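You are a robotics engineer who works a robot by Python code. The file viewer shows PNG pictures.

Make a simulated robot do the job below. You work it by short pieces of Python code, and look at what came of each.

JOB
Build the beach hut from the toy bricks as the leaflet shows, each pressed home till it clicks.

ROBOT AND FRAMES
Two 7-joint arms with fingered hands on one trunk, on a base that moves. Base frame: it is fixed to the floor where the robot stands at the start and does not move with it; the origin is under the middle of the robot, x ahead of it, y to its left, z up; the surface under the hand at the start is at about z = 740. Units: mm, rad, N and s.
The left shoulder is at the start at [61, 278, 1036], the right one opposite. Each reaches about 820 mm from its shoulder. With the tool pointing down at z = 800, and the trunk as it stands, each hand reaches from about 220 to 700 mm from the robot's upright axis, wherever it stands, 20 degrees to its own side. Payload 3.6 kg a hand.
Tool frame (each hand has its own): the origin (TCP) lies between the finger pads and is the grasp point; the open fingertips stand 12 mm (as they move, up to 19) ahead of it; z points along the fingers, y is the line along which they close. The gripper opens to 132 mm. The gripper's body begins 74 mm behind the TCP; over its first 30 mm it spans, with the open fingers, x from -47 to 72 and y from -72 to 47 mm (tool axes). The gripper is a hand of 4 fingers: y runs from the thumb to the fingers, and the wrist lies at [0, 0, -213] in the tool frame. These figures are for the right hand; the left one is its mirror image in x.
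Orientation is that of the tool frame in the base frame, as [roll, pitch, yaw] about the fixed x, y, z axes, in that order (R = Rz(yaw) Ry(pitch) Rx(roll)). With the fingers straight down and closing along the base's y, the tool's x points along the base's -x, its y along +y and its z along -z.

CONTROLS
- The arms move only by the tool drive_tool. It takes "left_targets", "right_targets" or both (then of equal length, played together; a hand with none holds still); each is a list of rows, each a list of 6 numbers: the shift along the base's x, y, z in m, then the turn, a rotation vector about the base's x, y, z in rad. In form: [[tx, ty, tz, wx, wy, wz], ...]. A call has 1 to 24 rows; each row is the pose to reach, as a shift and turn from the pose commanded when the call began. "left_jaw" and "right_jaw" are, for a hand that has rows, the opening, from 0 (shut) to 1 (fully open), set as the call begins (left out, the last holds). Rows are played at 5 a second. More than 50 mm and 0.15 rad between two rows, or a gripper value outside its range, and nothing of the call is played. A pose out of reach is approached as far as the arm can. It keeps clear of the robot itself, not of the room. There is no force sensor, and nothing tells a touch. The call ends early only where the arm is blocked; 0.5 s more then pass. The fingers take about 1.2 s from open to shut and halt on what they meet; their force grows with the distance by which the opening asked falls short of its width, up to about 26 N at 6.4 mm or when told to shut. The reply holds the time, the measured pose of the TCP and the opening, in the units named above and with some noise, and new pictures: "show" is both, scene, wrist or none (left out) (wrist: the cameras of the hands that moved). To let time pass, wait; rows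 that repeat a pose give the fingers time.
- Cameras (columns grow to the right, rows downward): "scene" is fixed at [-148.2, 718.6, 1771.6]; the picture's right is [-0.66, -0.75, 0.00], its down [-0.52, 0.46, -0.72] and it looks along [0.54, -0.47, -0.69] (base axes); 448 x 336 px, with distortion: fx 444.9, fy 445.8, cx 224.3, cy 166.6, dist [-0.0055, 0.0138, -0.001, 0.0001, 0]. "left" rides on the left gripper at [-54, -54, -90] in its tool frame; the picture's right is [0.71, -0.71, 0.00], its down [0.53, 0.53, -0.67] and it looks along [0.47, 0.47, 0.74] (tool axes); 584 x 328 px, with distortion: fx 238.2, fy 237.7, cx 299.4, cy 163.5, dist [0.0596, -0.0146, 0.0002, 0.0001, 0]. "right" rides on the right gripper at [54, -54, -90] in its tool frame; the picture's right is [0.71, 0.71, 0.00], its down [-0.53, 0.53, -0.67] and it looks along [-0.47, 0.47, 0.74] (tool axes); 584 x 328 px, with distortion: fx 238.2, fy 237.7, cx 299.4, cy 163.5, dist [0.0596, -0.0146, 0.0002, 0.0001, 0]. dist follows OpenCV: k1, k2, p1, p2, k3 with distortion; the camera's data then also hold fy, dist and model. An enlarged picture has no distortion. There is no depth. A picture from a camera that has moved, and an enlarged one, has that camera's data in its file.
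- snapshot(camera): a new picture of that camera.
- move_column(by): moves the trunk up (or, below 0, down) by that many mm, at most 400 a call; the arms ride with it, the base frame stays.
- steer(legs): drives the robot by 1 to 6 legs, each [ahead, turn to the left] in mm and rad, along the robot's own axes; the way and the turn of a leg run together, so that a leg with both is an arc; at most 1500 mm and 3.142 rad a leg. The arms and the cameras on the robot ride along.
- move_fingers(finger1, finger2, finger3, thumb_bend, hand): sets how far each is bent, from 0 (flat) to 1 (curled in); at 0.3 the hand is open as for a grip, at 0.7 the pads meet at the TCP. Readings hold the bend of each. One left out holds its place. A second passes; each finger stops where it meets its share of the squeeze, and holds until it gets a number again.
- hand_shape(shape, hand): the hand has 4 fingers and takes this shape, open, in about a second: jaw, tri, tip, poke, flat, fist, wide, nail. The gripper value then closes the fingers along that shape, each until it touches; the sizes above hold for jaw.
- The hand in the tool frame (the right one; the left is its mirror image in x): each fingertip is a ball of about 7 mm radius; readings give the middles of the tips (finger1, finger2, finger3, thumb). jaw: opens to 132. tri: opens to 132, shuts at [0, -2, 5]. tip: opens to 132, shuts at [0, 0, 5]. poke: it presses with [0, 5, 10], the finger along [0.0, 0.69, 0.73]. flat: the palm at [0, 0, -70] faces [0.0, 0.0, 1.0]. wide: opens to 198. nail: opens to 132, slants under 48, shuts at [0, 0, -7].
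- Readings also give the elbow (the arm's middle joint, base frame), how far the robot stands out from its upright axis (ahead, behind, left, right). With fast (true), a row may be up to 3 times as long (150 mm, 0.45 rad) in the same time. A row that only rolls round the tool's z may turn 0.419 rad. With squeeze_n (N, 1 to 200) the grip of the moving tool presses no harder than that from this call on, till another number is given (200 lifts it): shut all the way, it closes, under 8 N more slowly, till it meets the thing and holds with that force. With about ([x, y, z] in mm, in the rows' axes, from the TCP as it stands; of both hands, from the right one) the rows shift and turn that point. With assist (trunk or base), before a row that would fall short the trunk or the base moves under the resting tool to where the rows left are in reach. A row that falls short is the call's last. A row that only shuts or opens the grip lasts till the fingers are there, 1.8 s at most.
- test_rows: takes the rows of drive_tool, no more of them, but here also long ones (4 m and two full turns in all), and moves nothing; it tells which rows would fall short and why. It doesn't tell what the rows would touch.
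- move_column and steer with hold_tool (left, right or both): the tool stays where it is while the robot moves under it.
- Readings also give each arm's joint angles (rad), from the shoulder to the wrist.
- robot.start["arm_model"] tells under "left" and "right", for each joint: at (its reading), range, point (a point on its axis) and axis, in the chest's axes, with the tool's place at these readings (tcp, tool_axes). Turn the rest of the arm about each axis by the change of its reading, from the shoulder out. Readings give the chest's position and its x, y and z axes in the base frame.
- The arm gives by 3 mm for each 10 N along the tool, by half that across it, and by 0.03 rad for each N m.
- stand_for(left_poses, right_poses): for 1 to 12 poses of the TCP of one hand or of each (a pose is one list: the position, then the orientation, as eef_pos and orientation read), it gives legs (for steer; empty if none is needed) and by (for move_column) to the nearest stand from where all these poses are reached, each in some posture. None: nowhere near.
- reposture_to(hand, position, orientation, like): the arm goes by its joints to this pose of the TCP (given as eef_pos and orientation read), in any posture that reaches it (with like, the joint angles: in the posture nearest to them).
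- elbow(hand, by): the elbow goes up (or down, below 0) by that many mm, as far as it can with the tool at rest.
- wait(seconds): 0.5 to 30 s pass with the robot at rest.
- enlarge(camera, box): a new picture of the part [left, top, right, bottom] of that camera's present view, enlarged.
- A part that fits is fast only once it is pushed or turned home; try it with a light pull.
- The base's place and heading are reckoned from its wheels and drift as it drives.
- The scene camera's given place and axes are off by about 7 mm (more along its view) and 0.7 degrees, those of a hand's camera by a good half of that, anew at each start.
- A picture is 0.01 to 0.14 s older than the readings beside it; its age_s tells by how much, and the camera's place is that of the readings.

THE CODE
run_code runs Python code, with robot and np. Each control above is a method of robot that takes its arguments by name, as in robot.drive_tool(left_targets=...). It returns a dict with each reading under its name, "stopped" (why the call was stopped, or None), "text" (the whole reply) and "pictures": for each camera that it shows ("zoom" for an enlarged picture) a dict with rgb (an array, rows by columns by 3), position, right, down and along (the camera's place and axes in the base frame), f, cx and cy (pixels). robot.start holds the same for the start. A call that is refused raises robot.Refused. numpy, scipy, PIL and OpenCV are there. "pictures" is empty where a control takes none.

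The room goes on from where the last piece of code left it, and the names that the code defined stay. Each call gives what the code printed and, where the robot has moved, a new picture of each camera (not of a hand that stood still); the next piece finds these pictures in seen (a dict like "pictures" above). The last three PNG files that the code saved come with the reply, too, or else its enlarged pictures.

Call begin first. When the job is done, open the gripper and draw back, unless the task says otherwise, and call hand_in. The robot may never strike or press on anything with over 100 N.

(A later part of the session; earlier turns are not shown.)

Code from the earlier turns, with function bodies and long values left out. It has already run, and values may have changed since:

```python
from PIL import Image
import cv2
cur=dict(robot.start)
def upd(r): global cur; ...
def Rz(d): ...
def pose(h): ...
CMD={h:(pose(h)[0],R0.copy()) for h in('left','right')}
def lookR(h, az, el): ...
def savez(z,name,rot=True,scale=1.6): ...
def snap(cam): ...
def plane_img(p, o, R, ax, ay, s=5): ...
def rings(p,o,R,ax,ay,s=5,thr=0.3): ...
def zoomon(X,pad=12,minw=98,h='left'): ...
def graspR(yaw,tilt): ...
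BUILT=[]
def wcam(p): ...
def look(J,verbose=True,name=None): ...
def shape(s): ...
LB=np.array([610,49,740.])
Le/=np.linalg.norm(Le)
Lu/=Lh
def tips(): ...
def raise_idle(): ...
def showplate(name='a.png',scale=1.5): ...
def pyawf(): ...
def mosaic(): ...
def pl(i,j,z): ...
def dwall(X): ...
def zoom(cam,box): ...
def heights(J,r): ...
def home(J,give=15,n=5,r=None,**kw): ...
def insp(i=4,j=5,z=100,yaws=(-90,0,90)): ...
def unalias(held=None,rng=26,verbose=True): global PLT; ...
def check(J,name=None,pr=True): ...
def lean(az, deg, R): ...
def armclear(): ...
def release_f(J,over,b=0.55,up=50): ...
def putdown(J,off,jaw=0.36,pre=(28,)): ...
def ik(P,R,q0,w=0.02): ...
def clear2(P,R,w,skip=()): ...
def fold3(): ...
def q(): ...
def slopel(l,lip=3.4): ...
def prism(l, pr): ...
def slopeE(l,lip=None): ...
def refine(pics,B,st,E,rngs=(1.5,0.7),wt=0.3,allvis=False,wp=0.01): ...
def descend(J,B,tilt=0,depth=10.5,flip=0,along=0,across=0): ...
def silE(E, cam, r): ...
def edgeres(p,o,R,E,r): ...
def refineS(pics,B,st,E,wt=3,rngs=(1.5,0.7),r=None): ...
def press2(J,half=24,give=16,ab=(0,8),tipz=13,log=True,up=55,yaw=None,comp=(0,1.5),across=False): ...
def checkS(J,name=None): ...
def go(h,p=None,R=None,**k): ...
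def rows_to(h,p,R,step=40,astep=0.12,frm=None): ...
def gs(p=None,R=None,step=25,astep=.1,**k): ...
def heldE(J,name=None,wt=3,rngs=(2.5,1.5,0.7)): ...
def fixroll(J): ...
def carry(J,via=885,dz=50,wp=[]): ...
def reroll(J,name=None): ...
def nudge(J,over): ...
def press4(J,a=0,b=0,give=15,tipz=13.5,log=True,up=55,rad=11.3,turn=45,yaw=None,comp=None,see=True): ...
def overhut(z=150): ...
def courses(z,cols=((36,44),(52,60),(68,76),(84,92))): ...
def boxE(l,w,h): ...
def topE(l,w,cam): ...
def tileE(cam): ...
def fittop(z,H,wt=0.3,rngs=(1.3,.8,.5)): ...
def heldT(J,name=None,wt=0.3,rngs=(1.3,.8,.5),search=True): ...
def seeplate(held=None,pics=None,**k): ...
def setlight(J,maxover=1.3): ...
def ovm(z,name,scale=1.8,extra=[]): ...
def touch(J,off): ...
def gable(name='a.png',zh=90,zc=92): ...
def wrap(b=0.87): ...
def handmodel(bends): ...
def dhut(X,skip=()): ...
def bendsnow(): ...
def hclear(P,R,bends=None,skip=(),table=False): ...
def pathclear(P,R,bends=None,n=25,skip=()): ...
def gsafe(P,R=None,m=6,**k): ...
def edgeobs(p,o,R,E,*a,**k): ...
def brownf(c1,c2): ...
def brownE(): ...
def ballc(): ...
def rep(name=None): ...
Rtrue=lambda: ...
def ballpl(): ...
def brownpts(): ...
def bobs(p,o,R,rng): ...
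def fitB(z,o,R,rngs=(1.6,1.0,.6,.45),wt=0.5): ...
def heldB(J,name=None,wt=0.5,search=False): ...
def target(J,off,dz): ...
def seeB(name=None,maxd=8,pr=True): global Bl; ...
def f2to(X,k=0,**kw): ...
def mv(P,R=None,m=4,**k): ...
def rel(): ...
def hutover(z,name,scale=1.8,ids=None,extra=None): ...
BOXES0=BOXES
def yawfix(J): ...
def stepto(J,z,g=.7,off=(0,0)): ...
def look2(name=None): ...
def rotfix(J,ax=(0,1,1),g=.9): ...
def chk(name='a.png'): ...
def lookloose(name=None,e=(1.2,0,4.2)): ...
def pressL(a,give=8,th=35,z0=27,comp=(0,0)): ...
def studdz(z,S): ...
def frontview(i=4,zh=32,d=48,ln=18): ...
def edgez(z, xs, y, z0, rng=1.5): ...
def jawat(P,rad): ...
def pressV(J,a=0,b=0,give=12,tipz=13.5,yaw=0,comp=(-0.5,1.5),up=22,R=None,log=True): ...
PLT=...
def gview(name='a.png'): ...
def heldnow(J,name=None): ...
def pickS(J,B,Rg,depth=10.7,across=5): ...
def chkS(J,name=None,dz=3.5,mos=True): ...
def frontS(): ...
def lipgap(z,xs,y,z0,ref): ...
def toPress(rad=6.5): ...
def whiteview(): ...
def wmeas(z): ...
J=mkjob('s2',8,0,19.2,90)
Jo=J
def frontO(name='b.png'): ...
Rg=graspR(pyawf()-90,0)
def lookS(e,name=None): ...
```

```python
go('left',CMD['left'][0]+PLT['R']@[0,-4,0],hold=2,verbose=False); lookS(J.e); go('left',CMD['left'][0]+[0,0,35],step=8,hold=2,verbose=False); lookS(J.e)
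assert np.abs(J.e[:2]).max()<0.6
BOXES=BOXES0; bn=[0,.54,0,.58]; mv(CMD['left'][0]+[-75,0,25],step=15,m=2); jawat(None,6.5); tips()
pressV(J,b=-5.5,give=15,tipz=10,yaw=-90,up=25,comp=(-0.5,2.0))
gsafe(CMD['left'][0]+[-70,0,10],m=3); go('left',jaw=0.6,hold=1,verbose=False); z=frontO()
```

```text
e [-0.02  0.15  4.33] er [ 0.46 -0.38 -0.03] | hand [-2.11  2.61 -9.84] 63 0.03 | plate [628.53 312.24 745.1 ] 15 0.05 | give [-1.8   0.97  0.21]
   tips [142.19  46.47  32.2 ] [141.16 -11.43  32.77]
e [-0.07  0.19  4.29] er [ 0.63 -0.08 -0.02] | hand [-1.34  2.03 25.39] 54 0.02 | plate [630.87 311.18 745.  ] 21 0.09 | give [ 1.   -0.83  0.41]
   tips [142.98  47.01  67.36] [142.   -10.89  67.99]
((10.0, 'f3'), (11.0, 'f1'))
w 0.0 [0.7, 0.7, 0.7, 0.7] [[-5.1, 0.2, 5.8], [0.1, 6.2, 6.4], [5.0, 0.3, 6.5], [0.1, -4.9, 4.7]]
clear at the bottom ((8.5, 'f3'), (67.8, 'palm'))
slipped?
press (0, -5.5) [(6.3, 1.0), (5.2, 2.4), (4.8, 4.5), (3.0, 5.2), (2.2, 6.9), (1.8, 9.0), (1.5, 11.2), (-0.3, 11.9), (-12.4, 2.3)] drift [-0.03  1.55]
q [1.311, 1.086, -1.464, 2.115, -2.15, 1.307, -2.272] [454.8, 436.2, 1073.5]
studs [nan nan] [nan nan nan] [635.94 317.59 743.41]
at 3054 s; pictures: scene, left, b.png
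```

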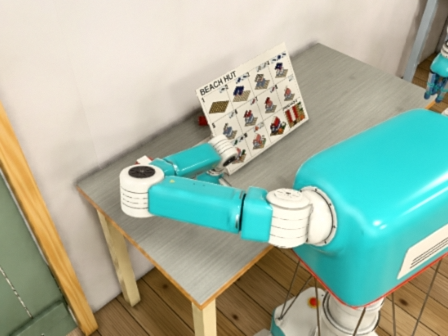

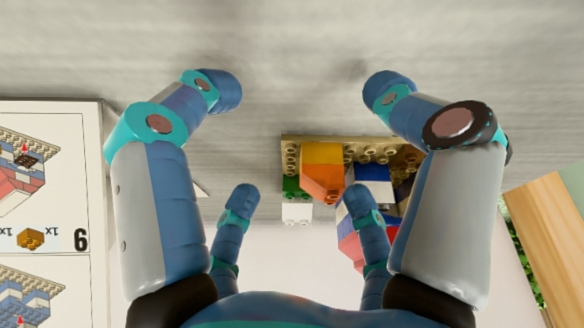

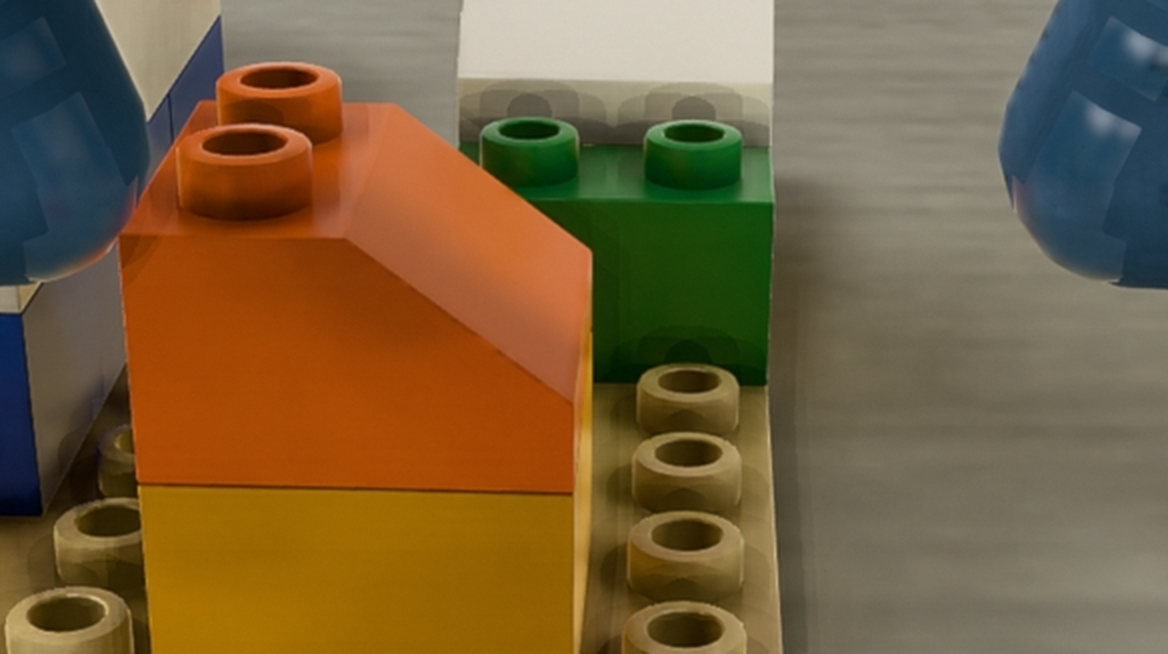

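```python
BUILT.append(Jo.rec)
gs(CMD['left'][0]+[-25,10,45],step=12); gs(None,lean(pyawf(),5,graspR(pyawf()-135,0)),hold=3)
pics=[wcam(zoom('left',b)) for b in([200,60,440,195],[260,60,500,195])]
o0=np.array([650,220,748.7]); D=[]
for p in pics:
    out,_,_=rings(p,o0,np.eye(3),(-40,130),(-110,130),s=4,thr=.55)
    for a in out:
        if all(np.hypot(*(a[:2]-d))>4 for d in D): D.append(a[:2])
D=np.array(D)+o0[:2]; print(D[D[:,0]<672].round(1))
best=max((abs(np.exp(2j*np.pi*(D@Rz(a)[:2,0])/16).mean())+abs(np.exp(2j*np.pi*(D@Rz(a)[:2,1])/16).mean()),a) for a in np.arange(-15,20,.25)); print(best)
savez(wcam(snap('left')),'a.png',scale=2)
```

```text
[[647.7 164.4]
 [663.7 164.7]
 [646.9 212.7]
 [662.9 212.9]
 [646.6 228.7]
 [662.5 229. ]
 [646.3 244.7]
 [662.2 245. ]
 [652.7 264. ]
 [669.2 264.3]
 [652.4 280.7]
 [668.9 281. ]
 [645.6 292.9]
 [661.5 293.2]]
(np.float64(1.4848289257056813), np.float64(0.25))
at 3058 s; pictures: scene, left, a.png
```

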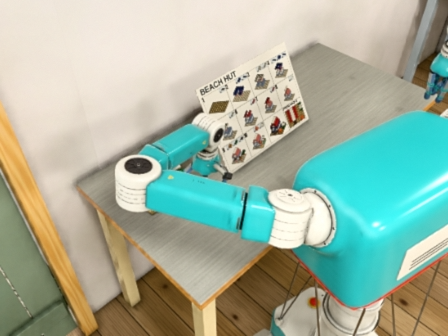

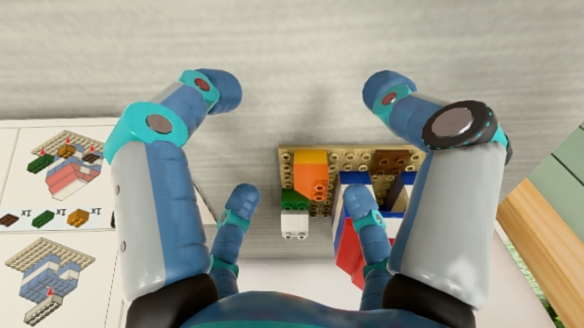

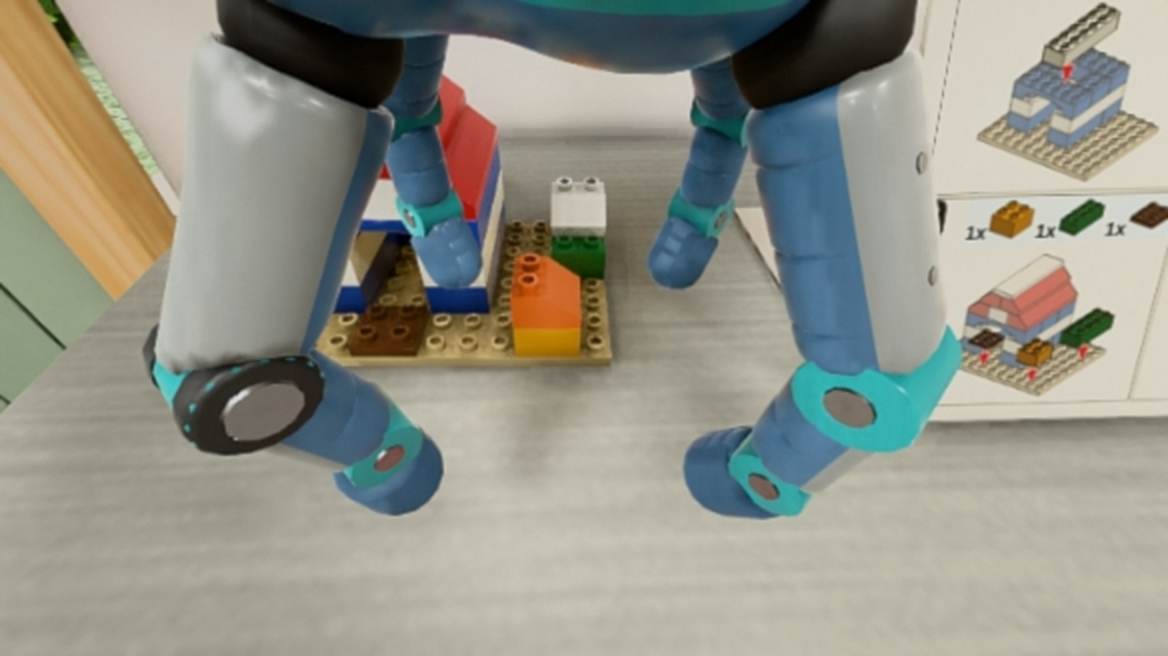

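```python
Rn_=Rz(0.95-90); PLT=dict(o=np.array([647.7,164.4,744.3])-Rn_@[168,8,0],R=Rn_); seeplate(pics=mosaic()); seeplate(pics=mosaic()); print(PLT['o'],pyawf(),PLT['n'],PLT['rms'])
def oview(name='b.png',zh=62,ln=10):
    R=lean(pyawf(),ln,graspR(pyawf()-135,0)); gsafe(pl(9.2,0,zh)-[45,0,0],R,hold=3); seeplate(pics=mosaic())
    z=wcam(zoomon(np.array([pl(7,0,0),pl(11,0,0),pl(7,2,46),pl(11,2,46)]),pad=2)); savez(z,name,scale=2)
    print('studs',studdz(z,[(136,8,42.9),(136,24,42.9)]),studdz(z,[(168,8,4.5),(120,8,4.5),(168,24,4.5),(120,24,4.5)]),PLT['o'],PLT['n'])
    print('front top',edgez(z,np.arange(130,142,1.),0.2,38.3),'back top',edgez(z,np.arange(141.5,143.6,.5),31.8,38.3),'seam L',edgez(z,np.arange(130,136,1.),0.1,19.2),'seam R',edgez(z,np.arange(152,158,1.),0.1,19.2),'foot',edgez(z,np.arange(135,150,1.),0.1,0.05)); return z
z=oview(); showplate('a.png')
```

```text
[636.28 332.34 744.8 ] 0.9152976184943217 37 0.10272544603780298
studs [0.1  0.05] [0.08 0.07 0.05 0.08] [634.7  331.9  744.73] 26
front top (0.43, 182.0) back top (0.47, 429.0) seam L (0.7, 127.0) seam R (0.58, 288.0) foot (0.65, 185.0)
at 3059 s; pictures: scene, left, b.png, a.png
```

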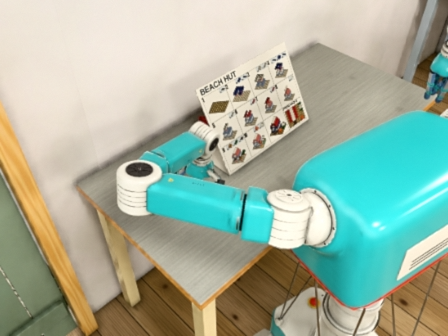

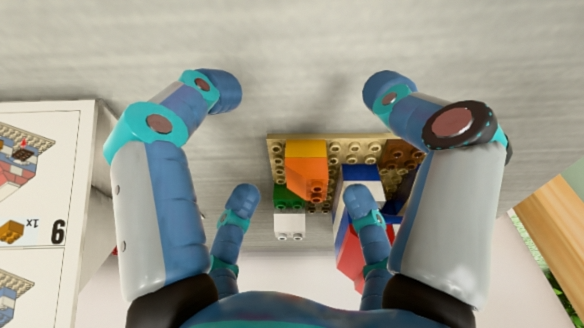

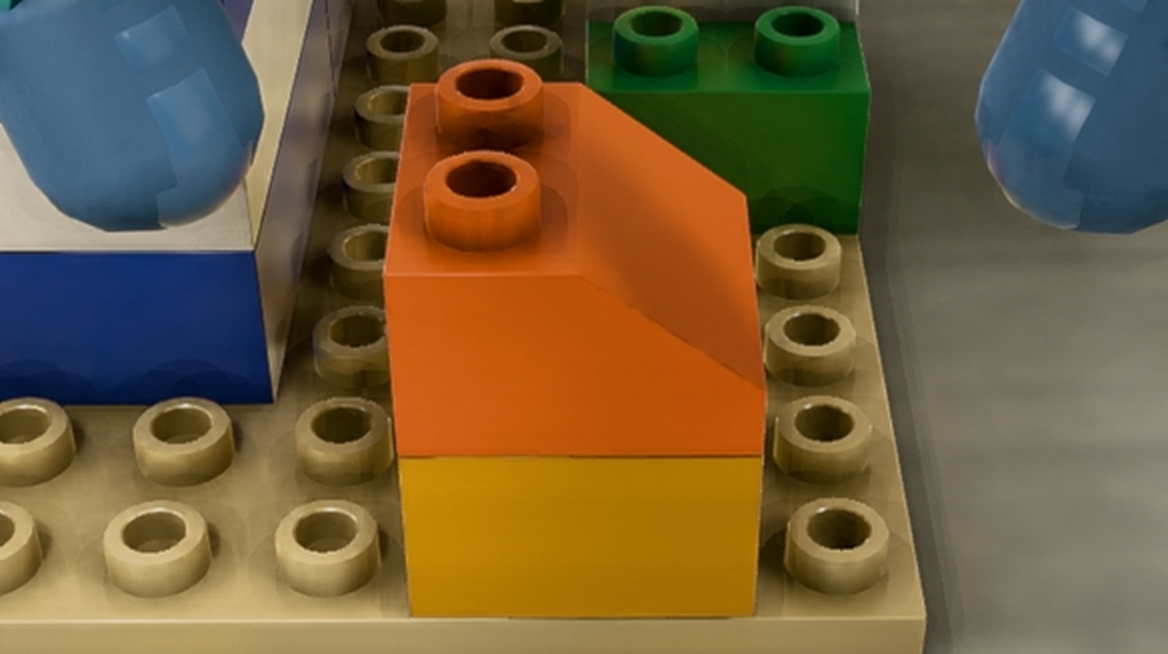

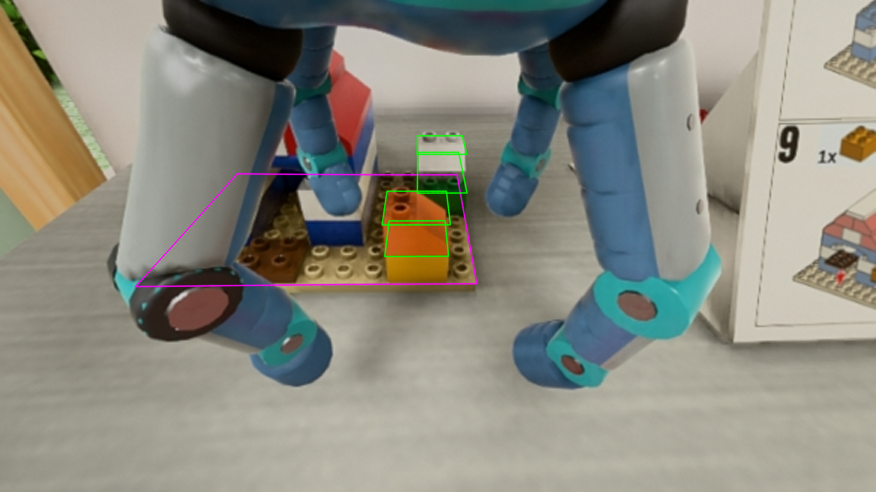

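```python
print(len(BUILT))
def shot(X,name,g=.75,scale=2):
    z=wcam(zoomon(np.array(X),pad=2)); im=(255*(z['rgb']/255.)**g).astype('u1'); Image.fromarray(cv2.resize(im,None,fx=scale,fy=scale,interpolation=cv2.INTER_CUBIC)[::-1,::-1]).save(name); return z
gsafe(CMD['left'][0]+[-30,0,40]); go('left',jaw=0.9,hold=1,verbose=False)
R=lean(pyawf(),15,graspR(pyawf()-135,0)); print(gsafe(pl(4,2,85)-[95,0,0],R)); print(gsafe(pl(4,2,75)-[72,0,0],R,hold=3)); seeplate(pics=mosaic()); print(PLT['o'],PLT['n']); q()
shot([pl(1,2,57),pl(7,2,57),pl(4,2,106)],'a.png'); shot([pl(1,2,0),pl(7,2,0),pl(4,2,60)],'b.png')
gsafe(pl(4,2,165)-[75,0,0],graspR(pyawf()-100,0)); go('left',jaw=0.85,hold=1,verbose=False)
R=graspR(pyawf()-45,0); print(gsafe(pl(8,4,175),R)); print(gsafe(pl(9.0,5,128),R,hold=3)); seeplate(pics=mosaic())
shot([pl(7,2,0),pl(7,8,0),pl(5,2,102),pl(5,8,102)],'c.png');
```

```text
21
((42.3, 'f3'), (94.9, 'f2'))
((18.3, 'f3'), (163.7, 'f2'))
[635.78 332.81 745.09] 29
q [1.339, 1.414, -1.445, 2.089, -1.836, 1.166, -2.71] [394.7, 505.5, 1115.2]
((50.6, 'f2'), (65.8, 'cam'))
((20.4, 'f3'), (34.3, 'cam'))
at 3073 s; pictures: scene, left, a.png, b.png, c.png
```

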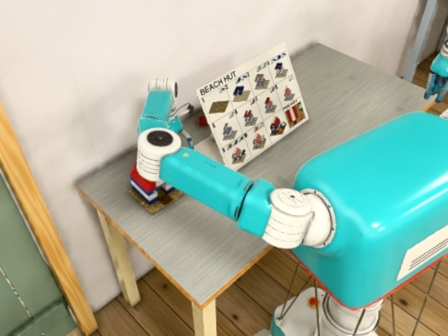

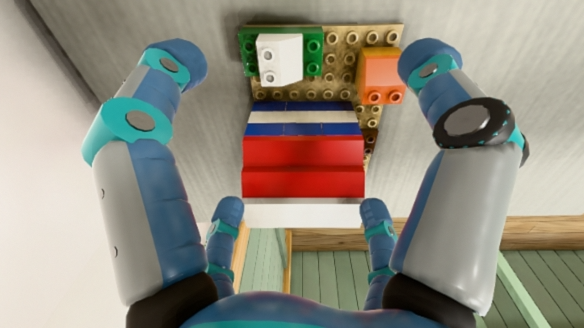

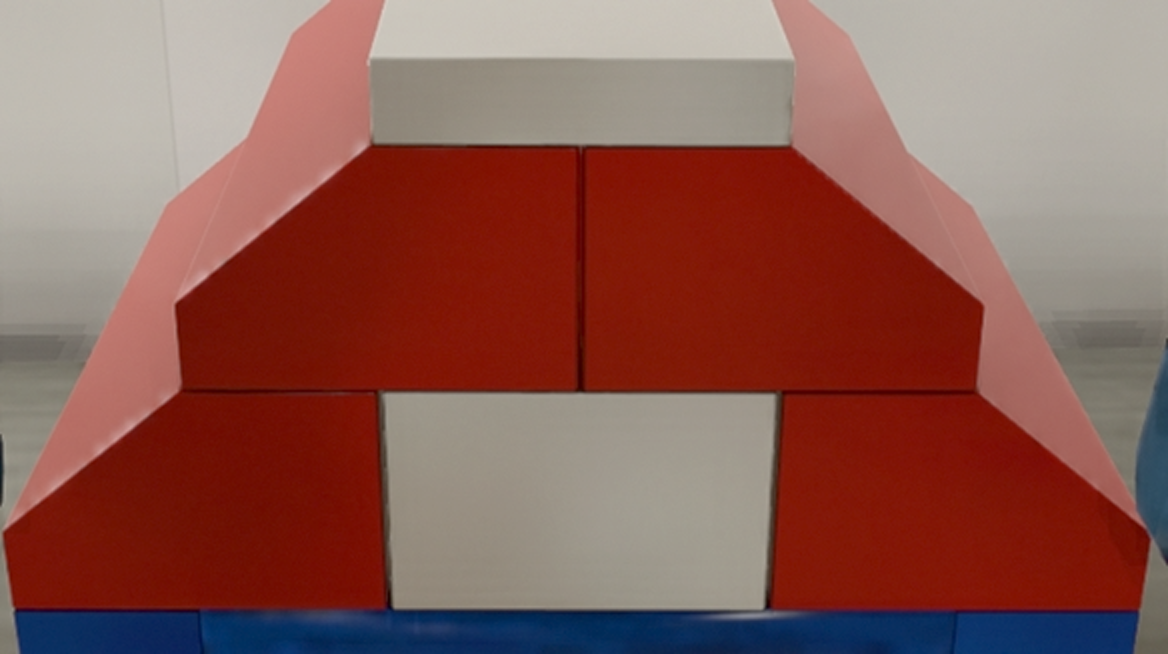

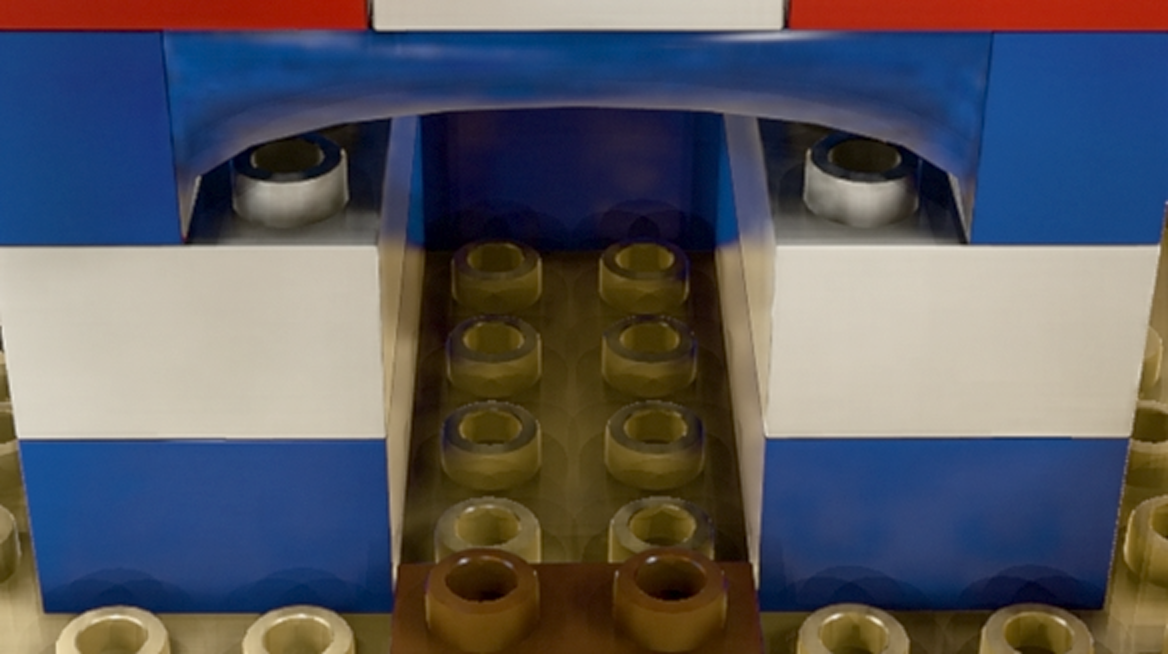

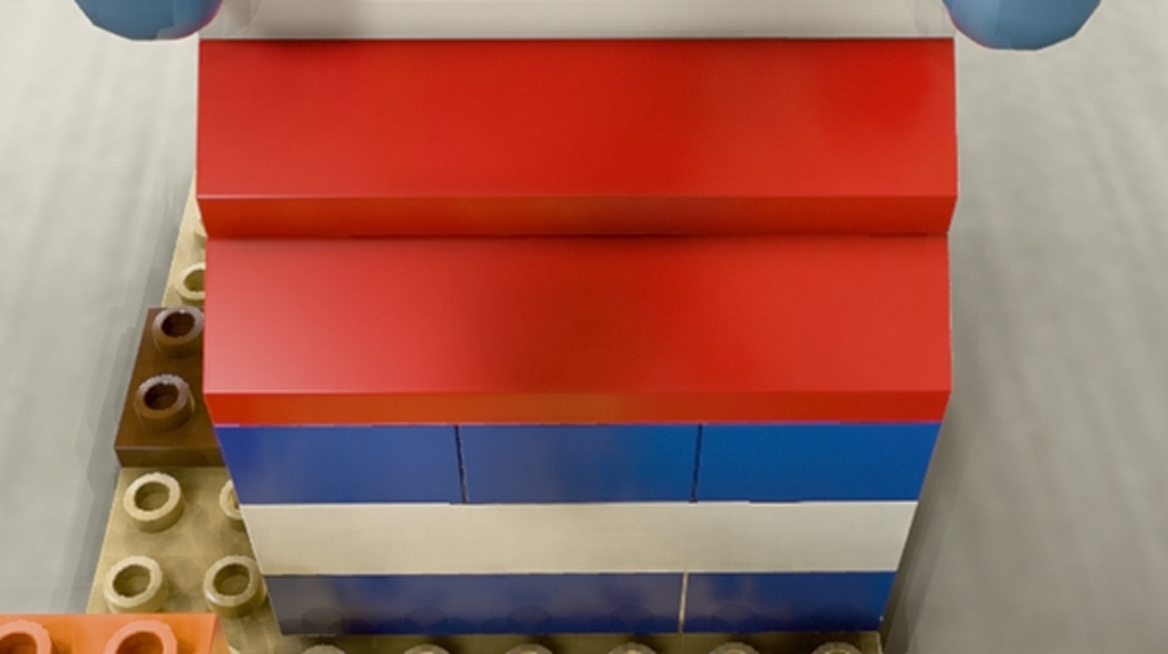

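```python
gsafe(pl(7,5,160),m=4); R=graspR(pyawf()+45,0); print(gsafe(pl(4,6,165),R)); print(gsafe(pl(4,8,150),R,hold=3)); q(); seeplate(pics=mosaic())
shot([pl(0.5,8,0),pl(11,8,0),pl(4,8,104)],'a.png')
R=graspR(pyawf()+135,0); print(gsafe(pl(3,4,165),graspR(pyawf()+90,0))); print(gsafe(pl(-3,4,160),R)); print(gsafe(pl(-3.5,4,85),R,hold=3)); q(); seeplate(pics=mosaic())
shot([pl(1,2,0),pl(1,8,0),pl(3,2,102),pl(3,8,102)],'b.png')
go('left',jaw=0.6,hold=1,verbose=False); R=lean(pyawf()-90,12,R); print(gsafe(pl(-3.5,0.5,70),R)); print(gsafe(pl(-2.5,0.3,42),R,hold=3)); seeplate(pics=mosaic())
z=shot([pl(3,-.3,-3),pl(3,2.5,-3),pl(5,0,12),pl(5,2.5,12)],'c.png',g=.6)
print(studdz(z,[(56,8,10.9),(56,24,10.9),(72,8,10.9),(72,24,10.9)]),studdz(z,[(40,8,4.5),(40,24,4.5)]),PLT['o'],PLT['n'])
```

```text
((44.4, 'f3'), (69.8, 'cam'))
((42.8, 'f2'), (45.0, 'cam'))
q [1.6, 0.902, -1.501, 0.845, -1.333, 1.511, -0.363] [485.8, 365.0, 1120.5]
((42.6, 'f3'), (45.0, 'cam'))
((46.6, 'f3'), (130.2, 'cam'))
((21.3, 'f3'), (152.7, 'th'))
q [1.459, 1.274, -1.607, 1.248, -1.309, 1.29, 1.183] [428.3, 466.0, 1119.4]
((29.2, 'f3'), (157.1, 'th'))
((11.4, 'f3'), (212.4, 'th'))
[0.04 0.09 0.05 0.08] [0.12 0.14] [635.12 334.07 744.24] 20
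at 3093 s; pictures: scene, left, a.png, b.png, c.png
```

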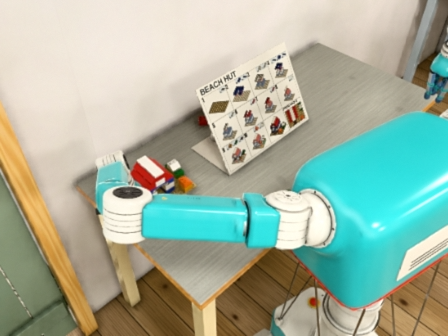

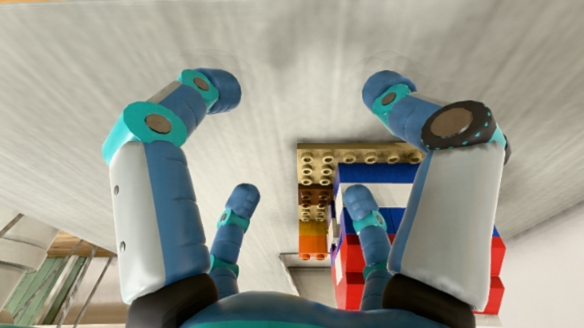

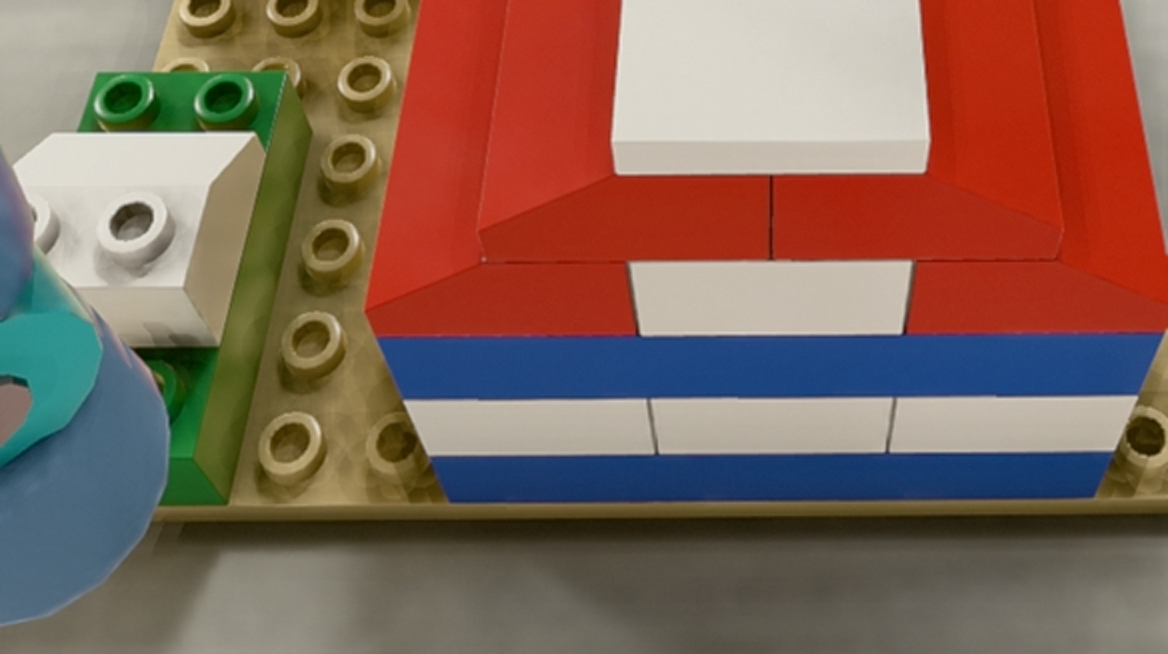

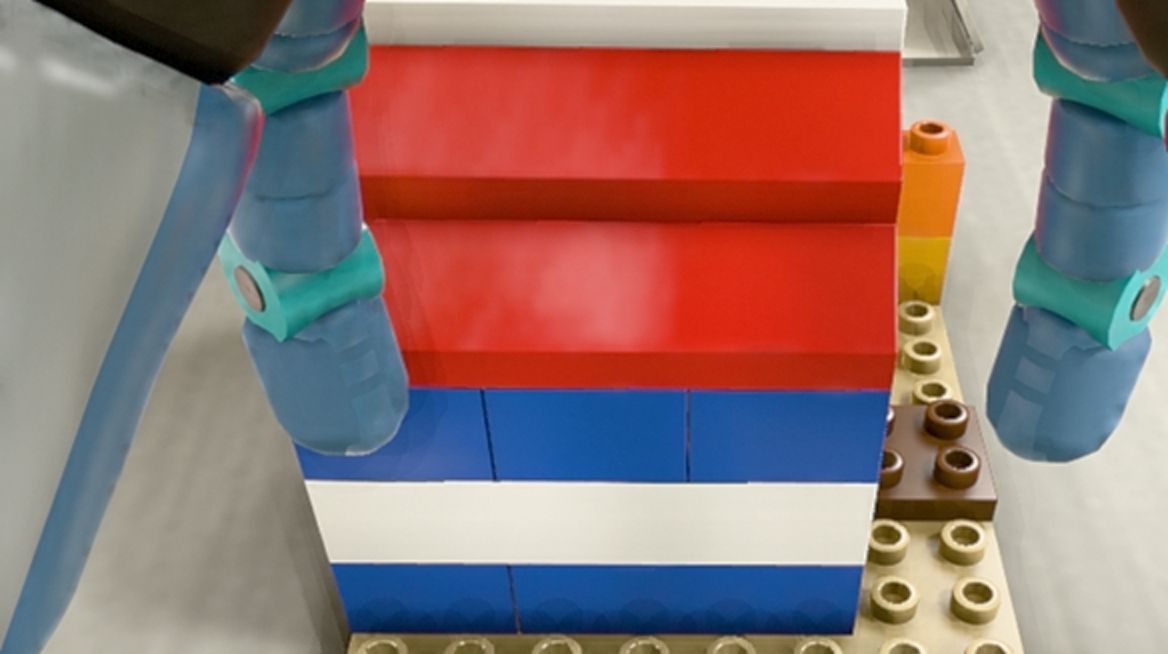

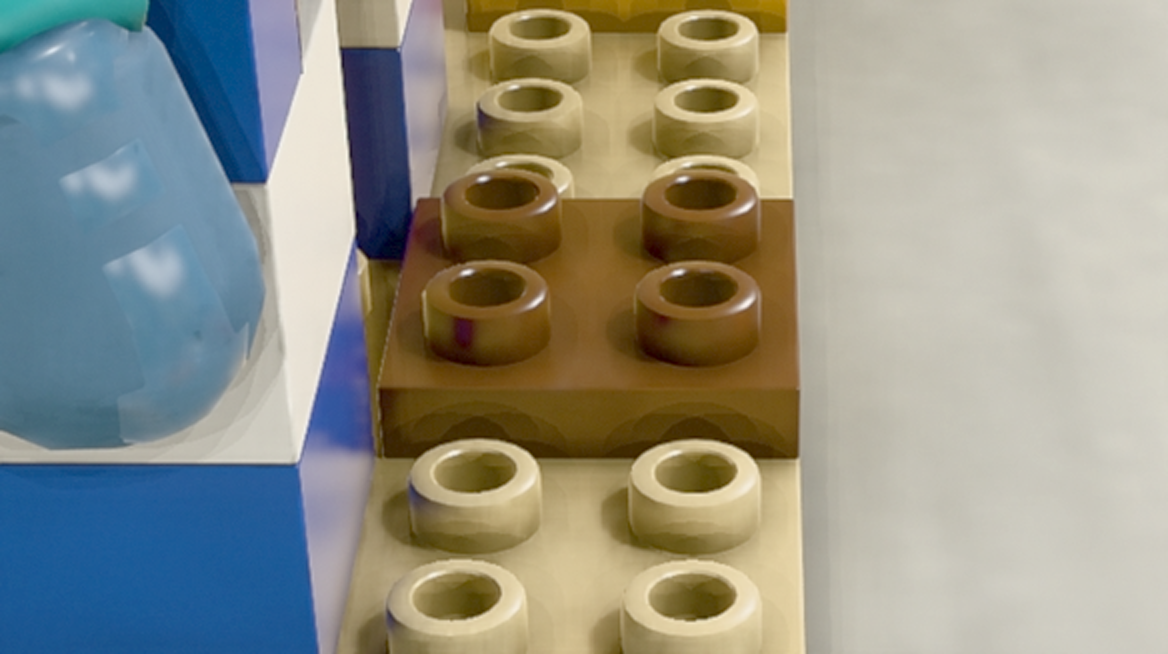

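```python
R=CMD['left'][1]; gsafe(pl(-3.8,0.3,55)); go('left',jaw=0.72,hold=1,verbose=False); print(gsafe(pl(-3.8,5,50)))
def tipspl():
    P,Rt=pose('left'); return (P+np.array(cur['left_fingertips'])@Rt.T-PLT['o'])@PLT['R']
go('left',hold=2,verbose=False); seeplate(); T=tipspl(); k2=np.argsort(-T[:,0])[:2]; m_=T[k2].mean(0); print(T)
print(gsafe(CMD['left'][0]+PLT['R']@([3,78,29]-m_),m=2,step=6,hold=2)); seeplate(); print(tipspl())
for i in range(8):
    rem=PLT['o'][1]-308
    if rem<1.5: break
    st_=min(5,rem); gap=9-tipspl()[k2][:,0].mean(); o_old=PLT['o'].copy()
    go('left',CMD['left'][0]+PLT['R'][:,0]*st_,hold=2,step=2.5,verbose=False)
    PLT=dict(o=PLT['o']+PLT['R'][:,0]*max(0,st_-max(gap,0)),R=PLT['R']); seeplate(); print(PLT['o'],'%.1f'%pyawf(),PLT['n'],tipspl()[k2].ravel())
go('left',CMD['left'][0]-PLT['R'][:,0]*25,step=8,verbose=False); gsafe(CMD['left'][0]+[0,10,50],hold=2); seeplate(); showplate(); print(PLT['o'],pyawf())
```

```text
((29.4, 'f2'), (137.9, 'th'))
[[-99.54  43.15  37.3 ]
 [-23.91  42.75  52.52]
 [-23.44 119.12  52.57]
 [-98.54 119.31  36.54]]
((2.9, 'f3'), (137.9, 'th'))
[[-73.3   40.03  13.11]
 [  2.32  39.54  28.35]
 [  2.88 115.9   28.35]
 [-72.21 116.18  12.31]]
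[633.65 332.5  744.31] 1.2 11 [  7.15 115.66  29.24   6.62  39.3   29.15]
[634.86 328.55 743.85] 1.0 11 [  7.56 115.69  28.87   7.26  39.32  28.86]
[634.44 322.39 744.79] 1.0 11 [  7.53 115.94  29.23   7.11  39.57  29.22]
[635.67 317.78 743.85] 1.1 11 [  7.55 115.88  28.53   7.08  39.51  28.55]
[634.69 311.16 744.42] 1.2 11 [  7.42 115.94  28.65   6.88  39.57  28.61]
[634.72 308.85 744.29] 1.2 11 [  7.58 115.92  28.81   6.57  39.91  27.8 ]
[634.5  308.67 744.61] 1.0860824084279639
at 3108 s; pictures: scene, left, a.png
```

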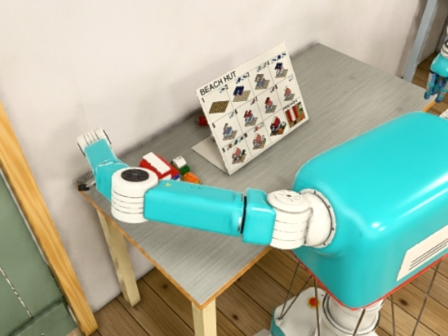

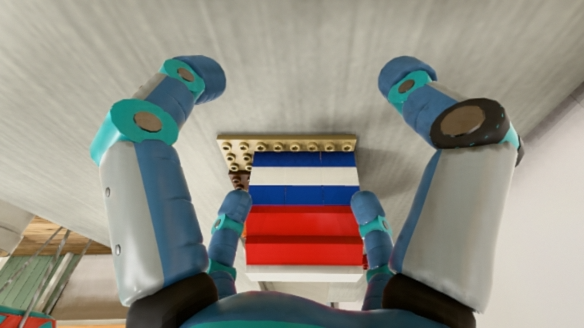

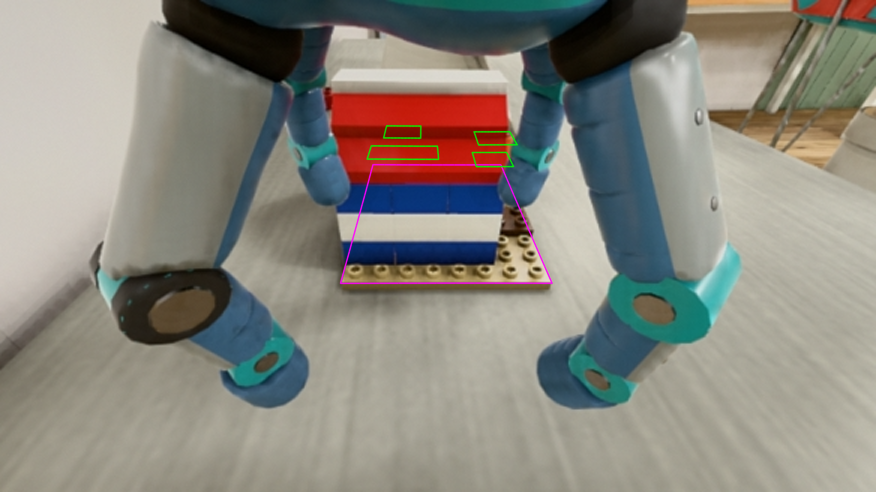

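```python
gsafe([*CMD['left'][0][:2],925],graspR(125,0)); gsafe([560,300,930],graspR(30,0)); go('left',jaw=1.0,hold=1,verbose=False)
R=lookR('left',0,42); gsafe([500,100,900],graspR(-70,0)); gsafe([470,-170,850],R,hold=3)
X=np.array([LB+Le*u+Lu*w for u in(205,422) for w in(0,100)]); z=wcam(zoomon(X,pad=2))
im,valid=plane_img(z,LB+Lu*100,np.c_[Le,-Lu,np.cross(Le,-Lu)],(205,422),(0,100),s=5); Image.fromarray(np.clip(im*valid[...,None],0,255).astype('u1')).save('a.png')
gsafe([480,100,880]); R=lookR('left',28,38); print(gsafe([560,150,850],R,hold=3)); q()
shot([pl(0,0,0),pl(11,0,0),pl(11,8,0),pl(4,8,106),pl(4,2,106)],'b.png',g=.9)
gsafe([470,330,960],graspR(-60,0)); gsafe([330,480,1000],graspR(-20,0),hold=2); q(); tips()
s0=robot.start['pictures']['scene']['rgb'].astype('u1'); s1=robot.snapshot(camera='scene')['pictures']['scene']['rgb'].astype('u1')
Image.fromarray(np.hstack([s0,s1])).resize((1568,588),Image.BICUBIC).save('c.png')
```

```text
((66.2, 'f2'), (75.5, 'f2'))
q [1.566, 1.061, -1.494, 2.054, -1.689, 1.396, -1.951] [467.7, 409.0, 1128.0]
q [-0.958, 1.306, 1.515, 2.283, -1.194, 1.991, -1.429] [87.1, 580.6, 1084.8]
w 131.4 [0.3, 0.29, 0.3, 0.31] [[-72.3, -0.1, 4.5], [-0.7, 72.8, 5.8], [73.5, 0.4, 5.4], [0.8, -72.4, 5.0]]
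at 3143 s; pictures: scene, left, a.png, b.png, c.png
```

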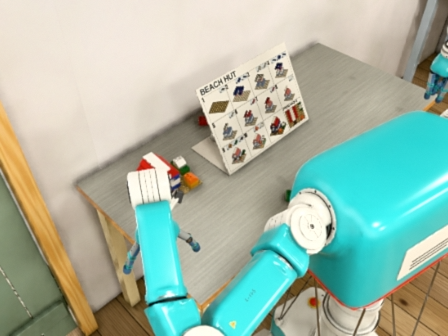

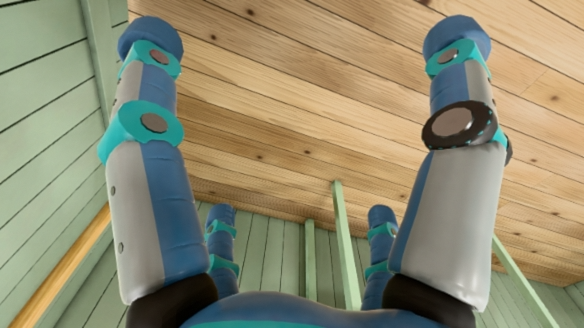

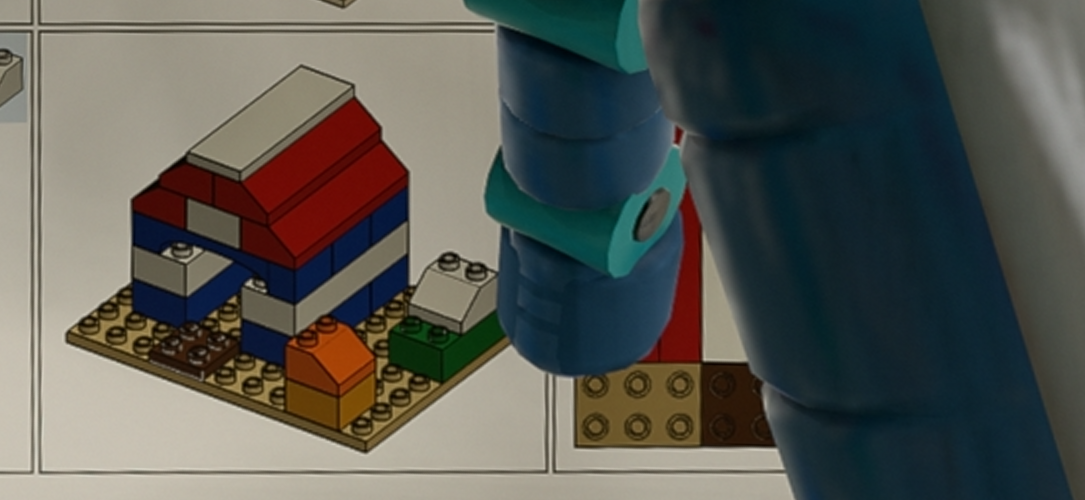

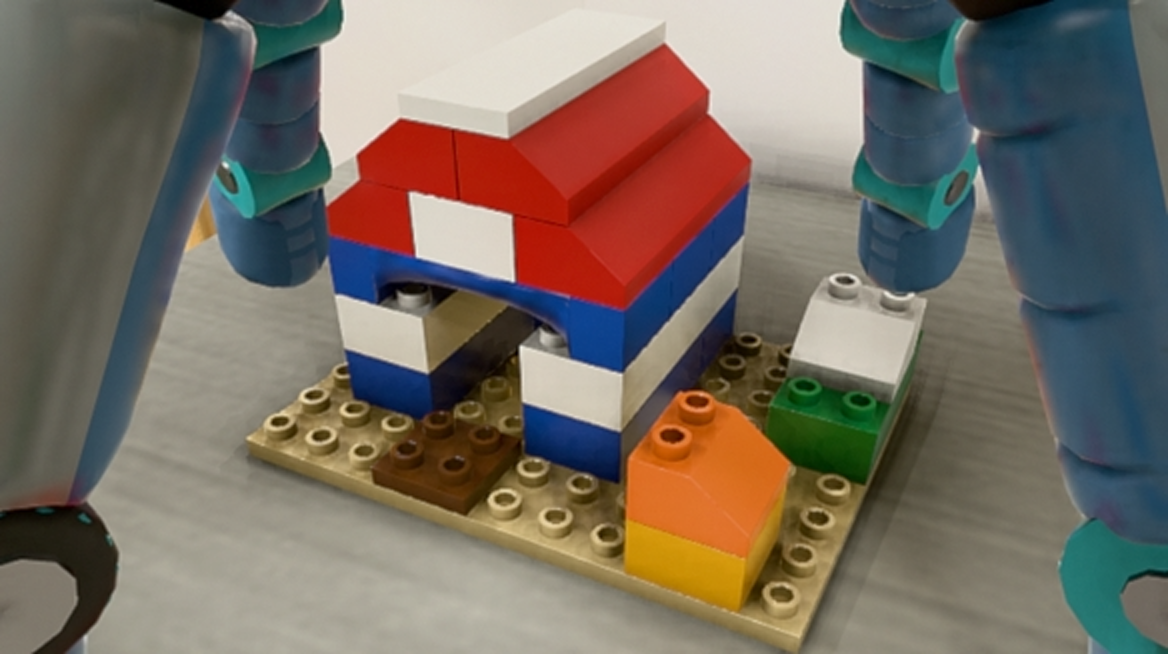

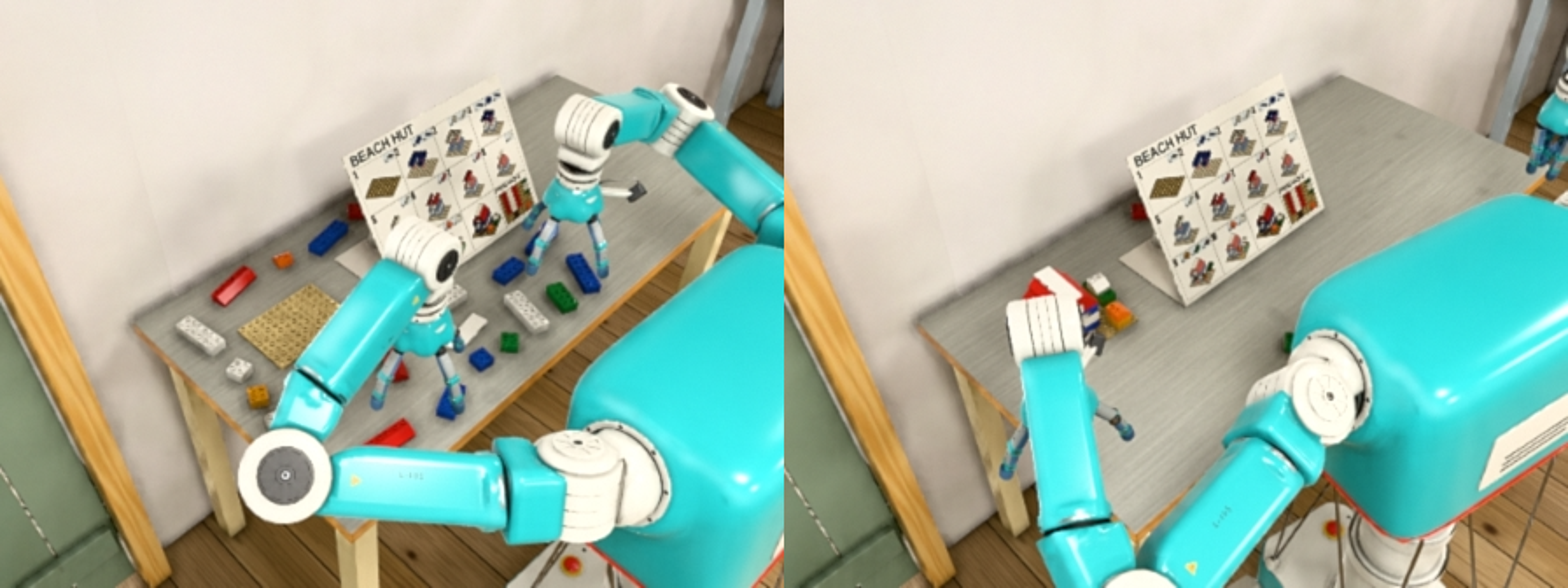

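Request:
hand_in()

```text
Handed in.
```

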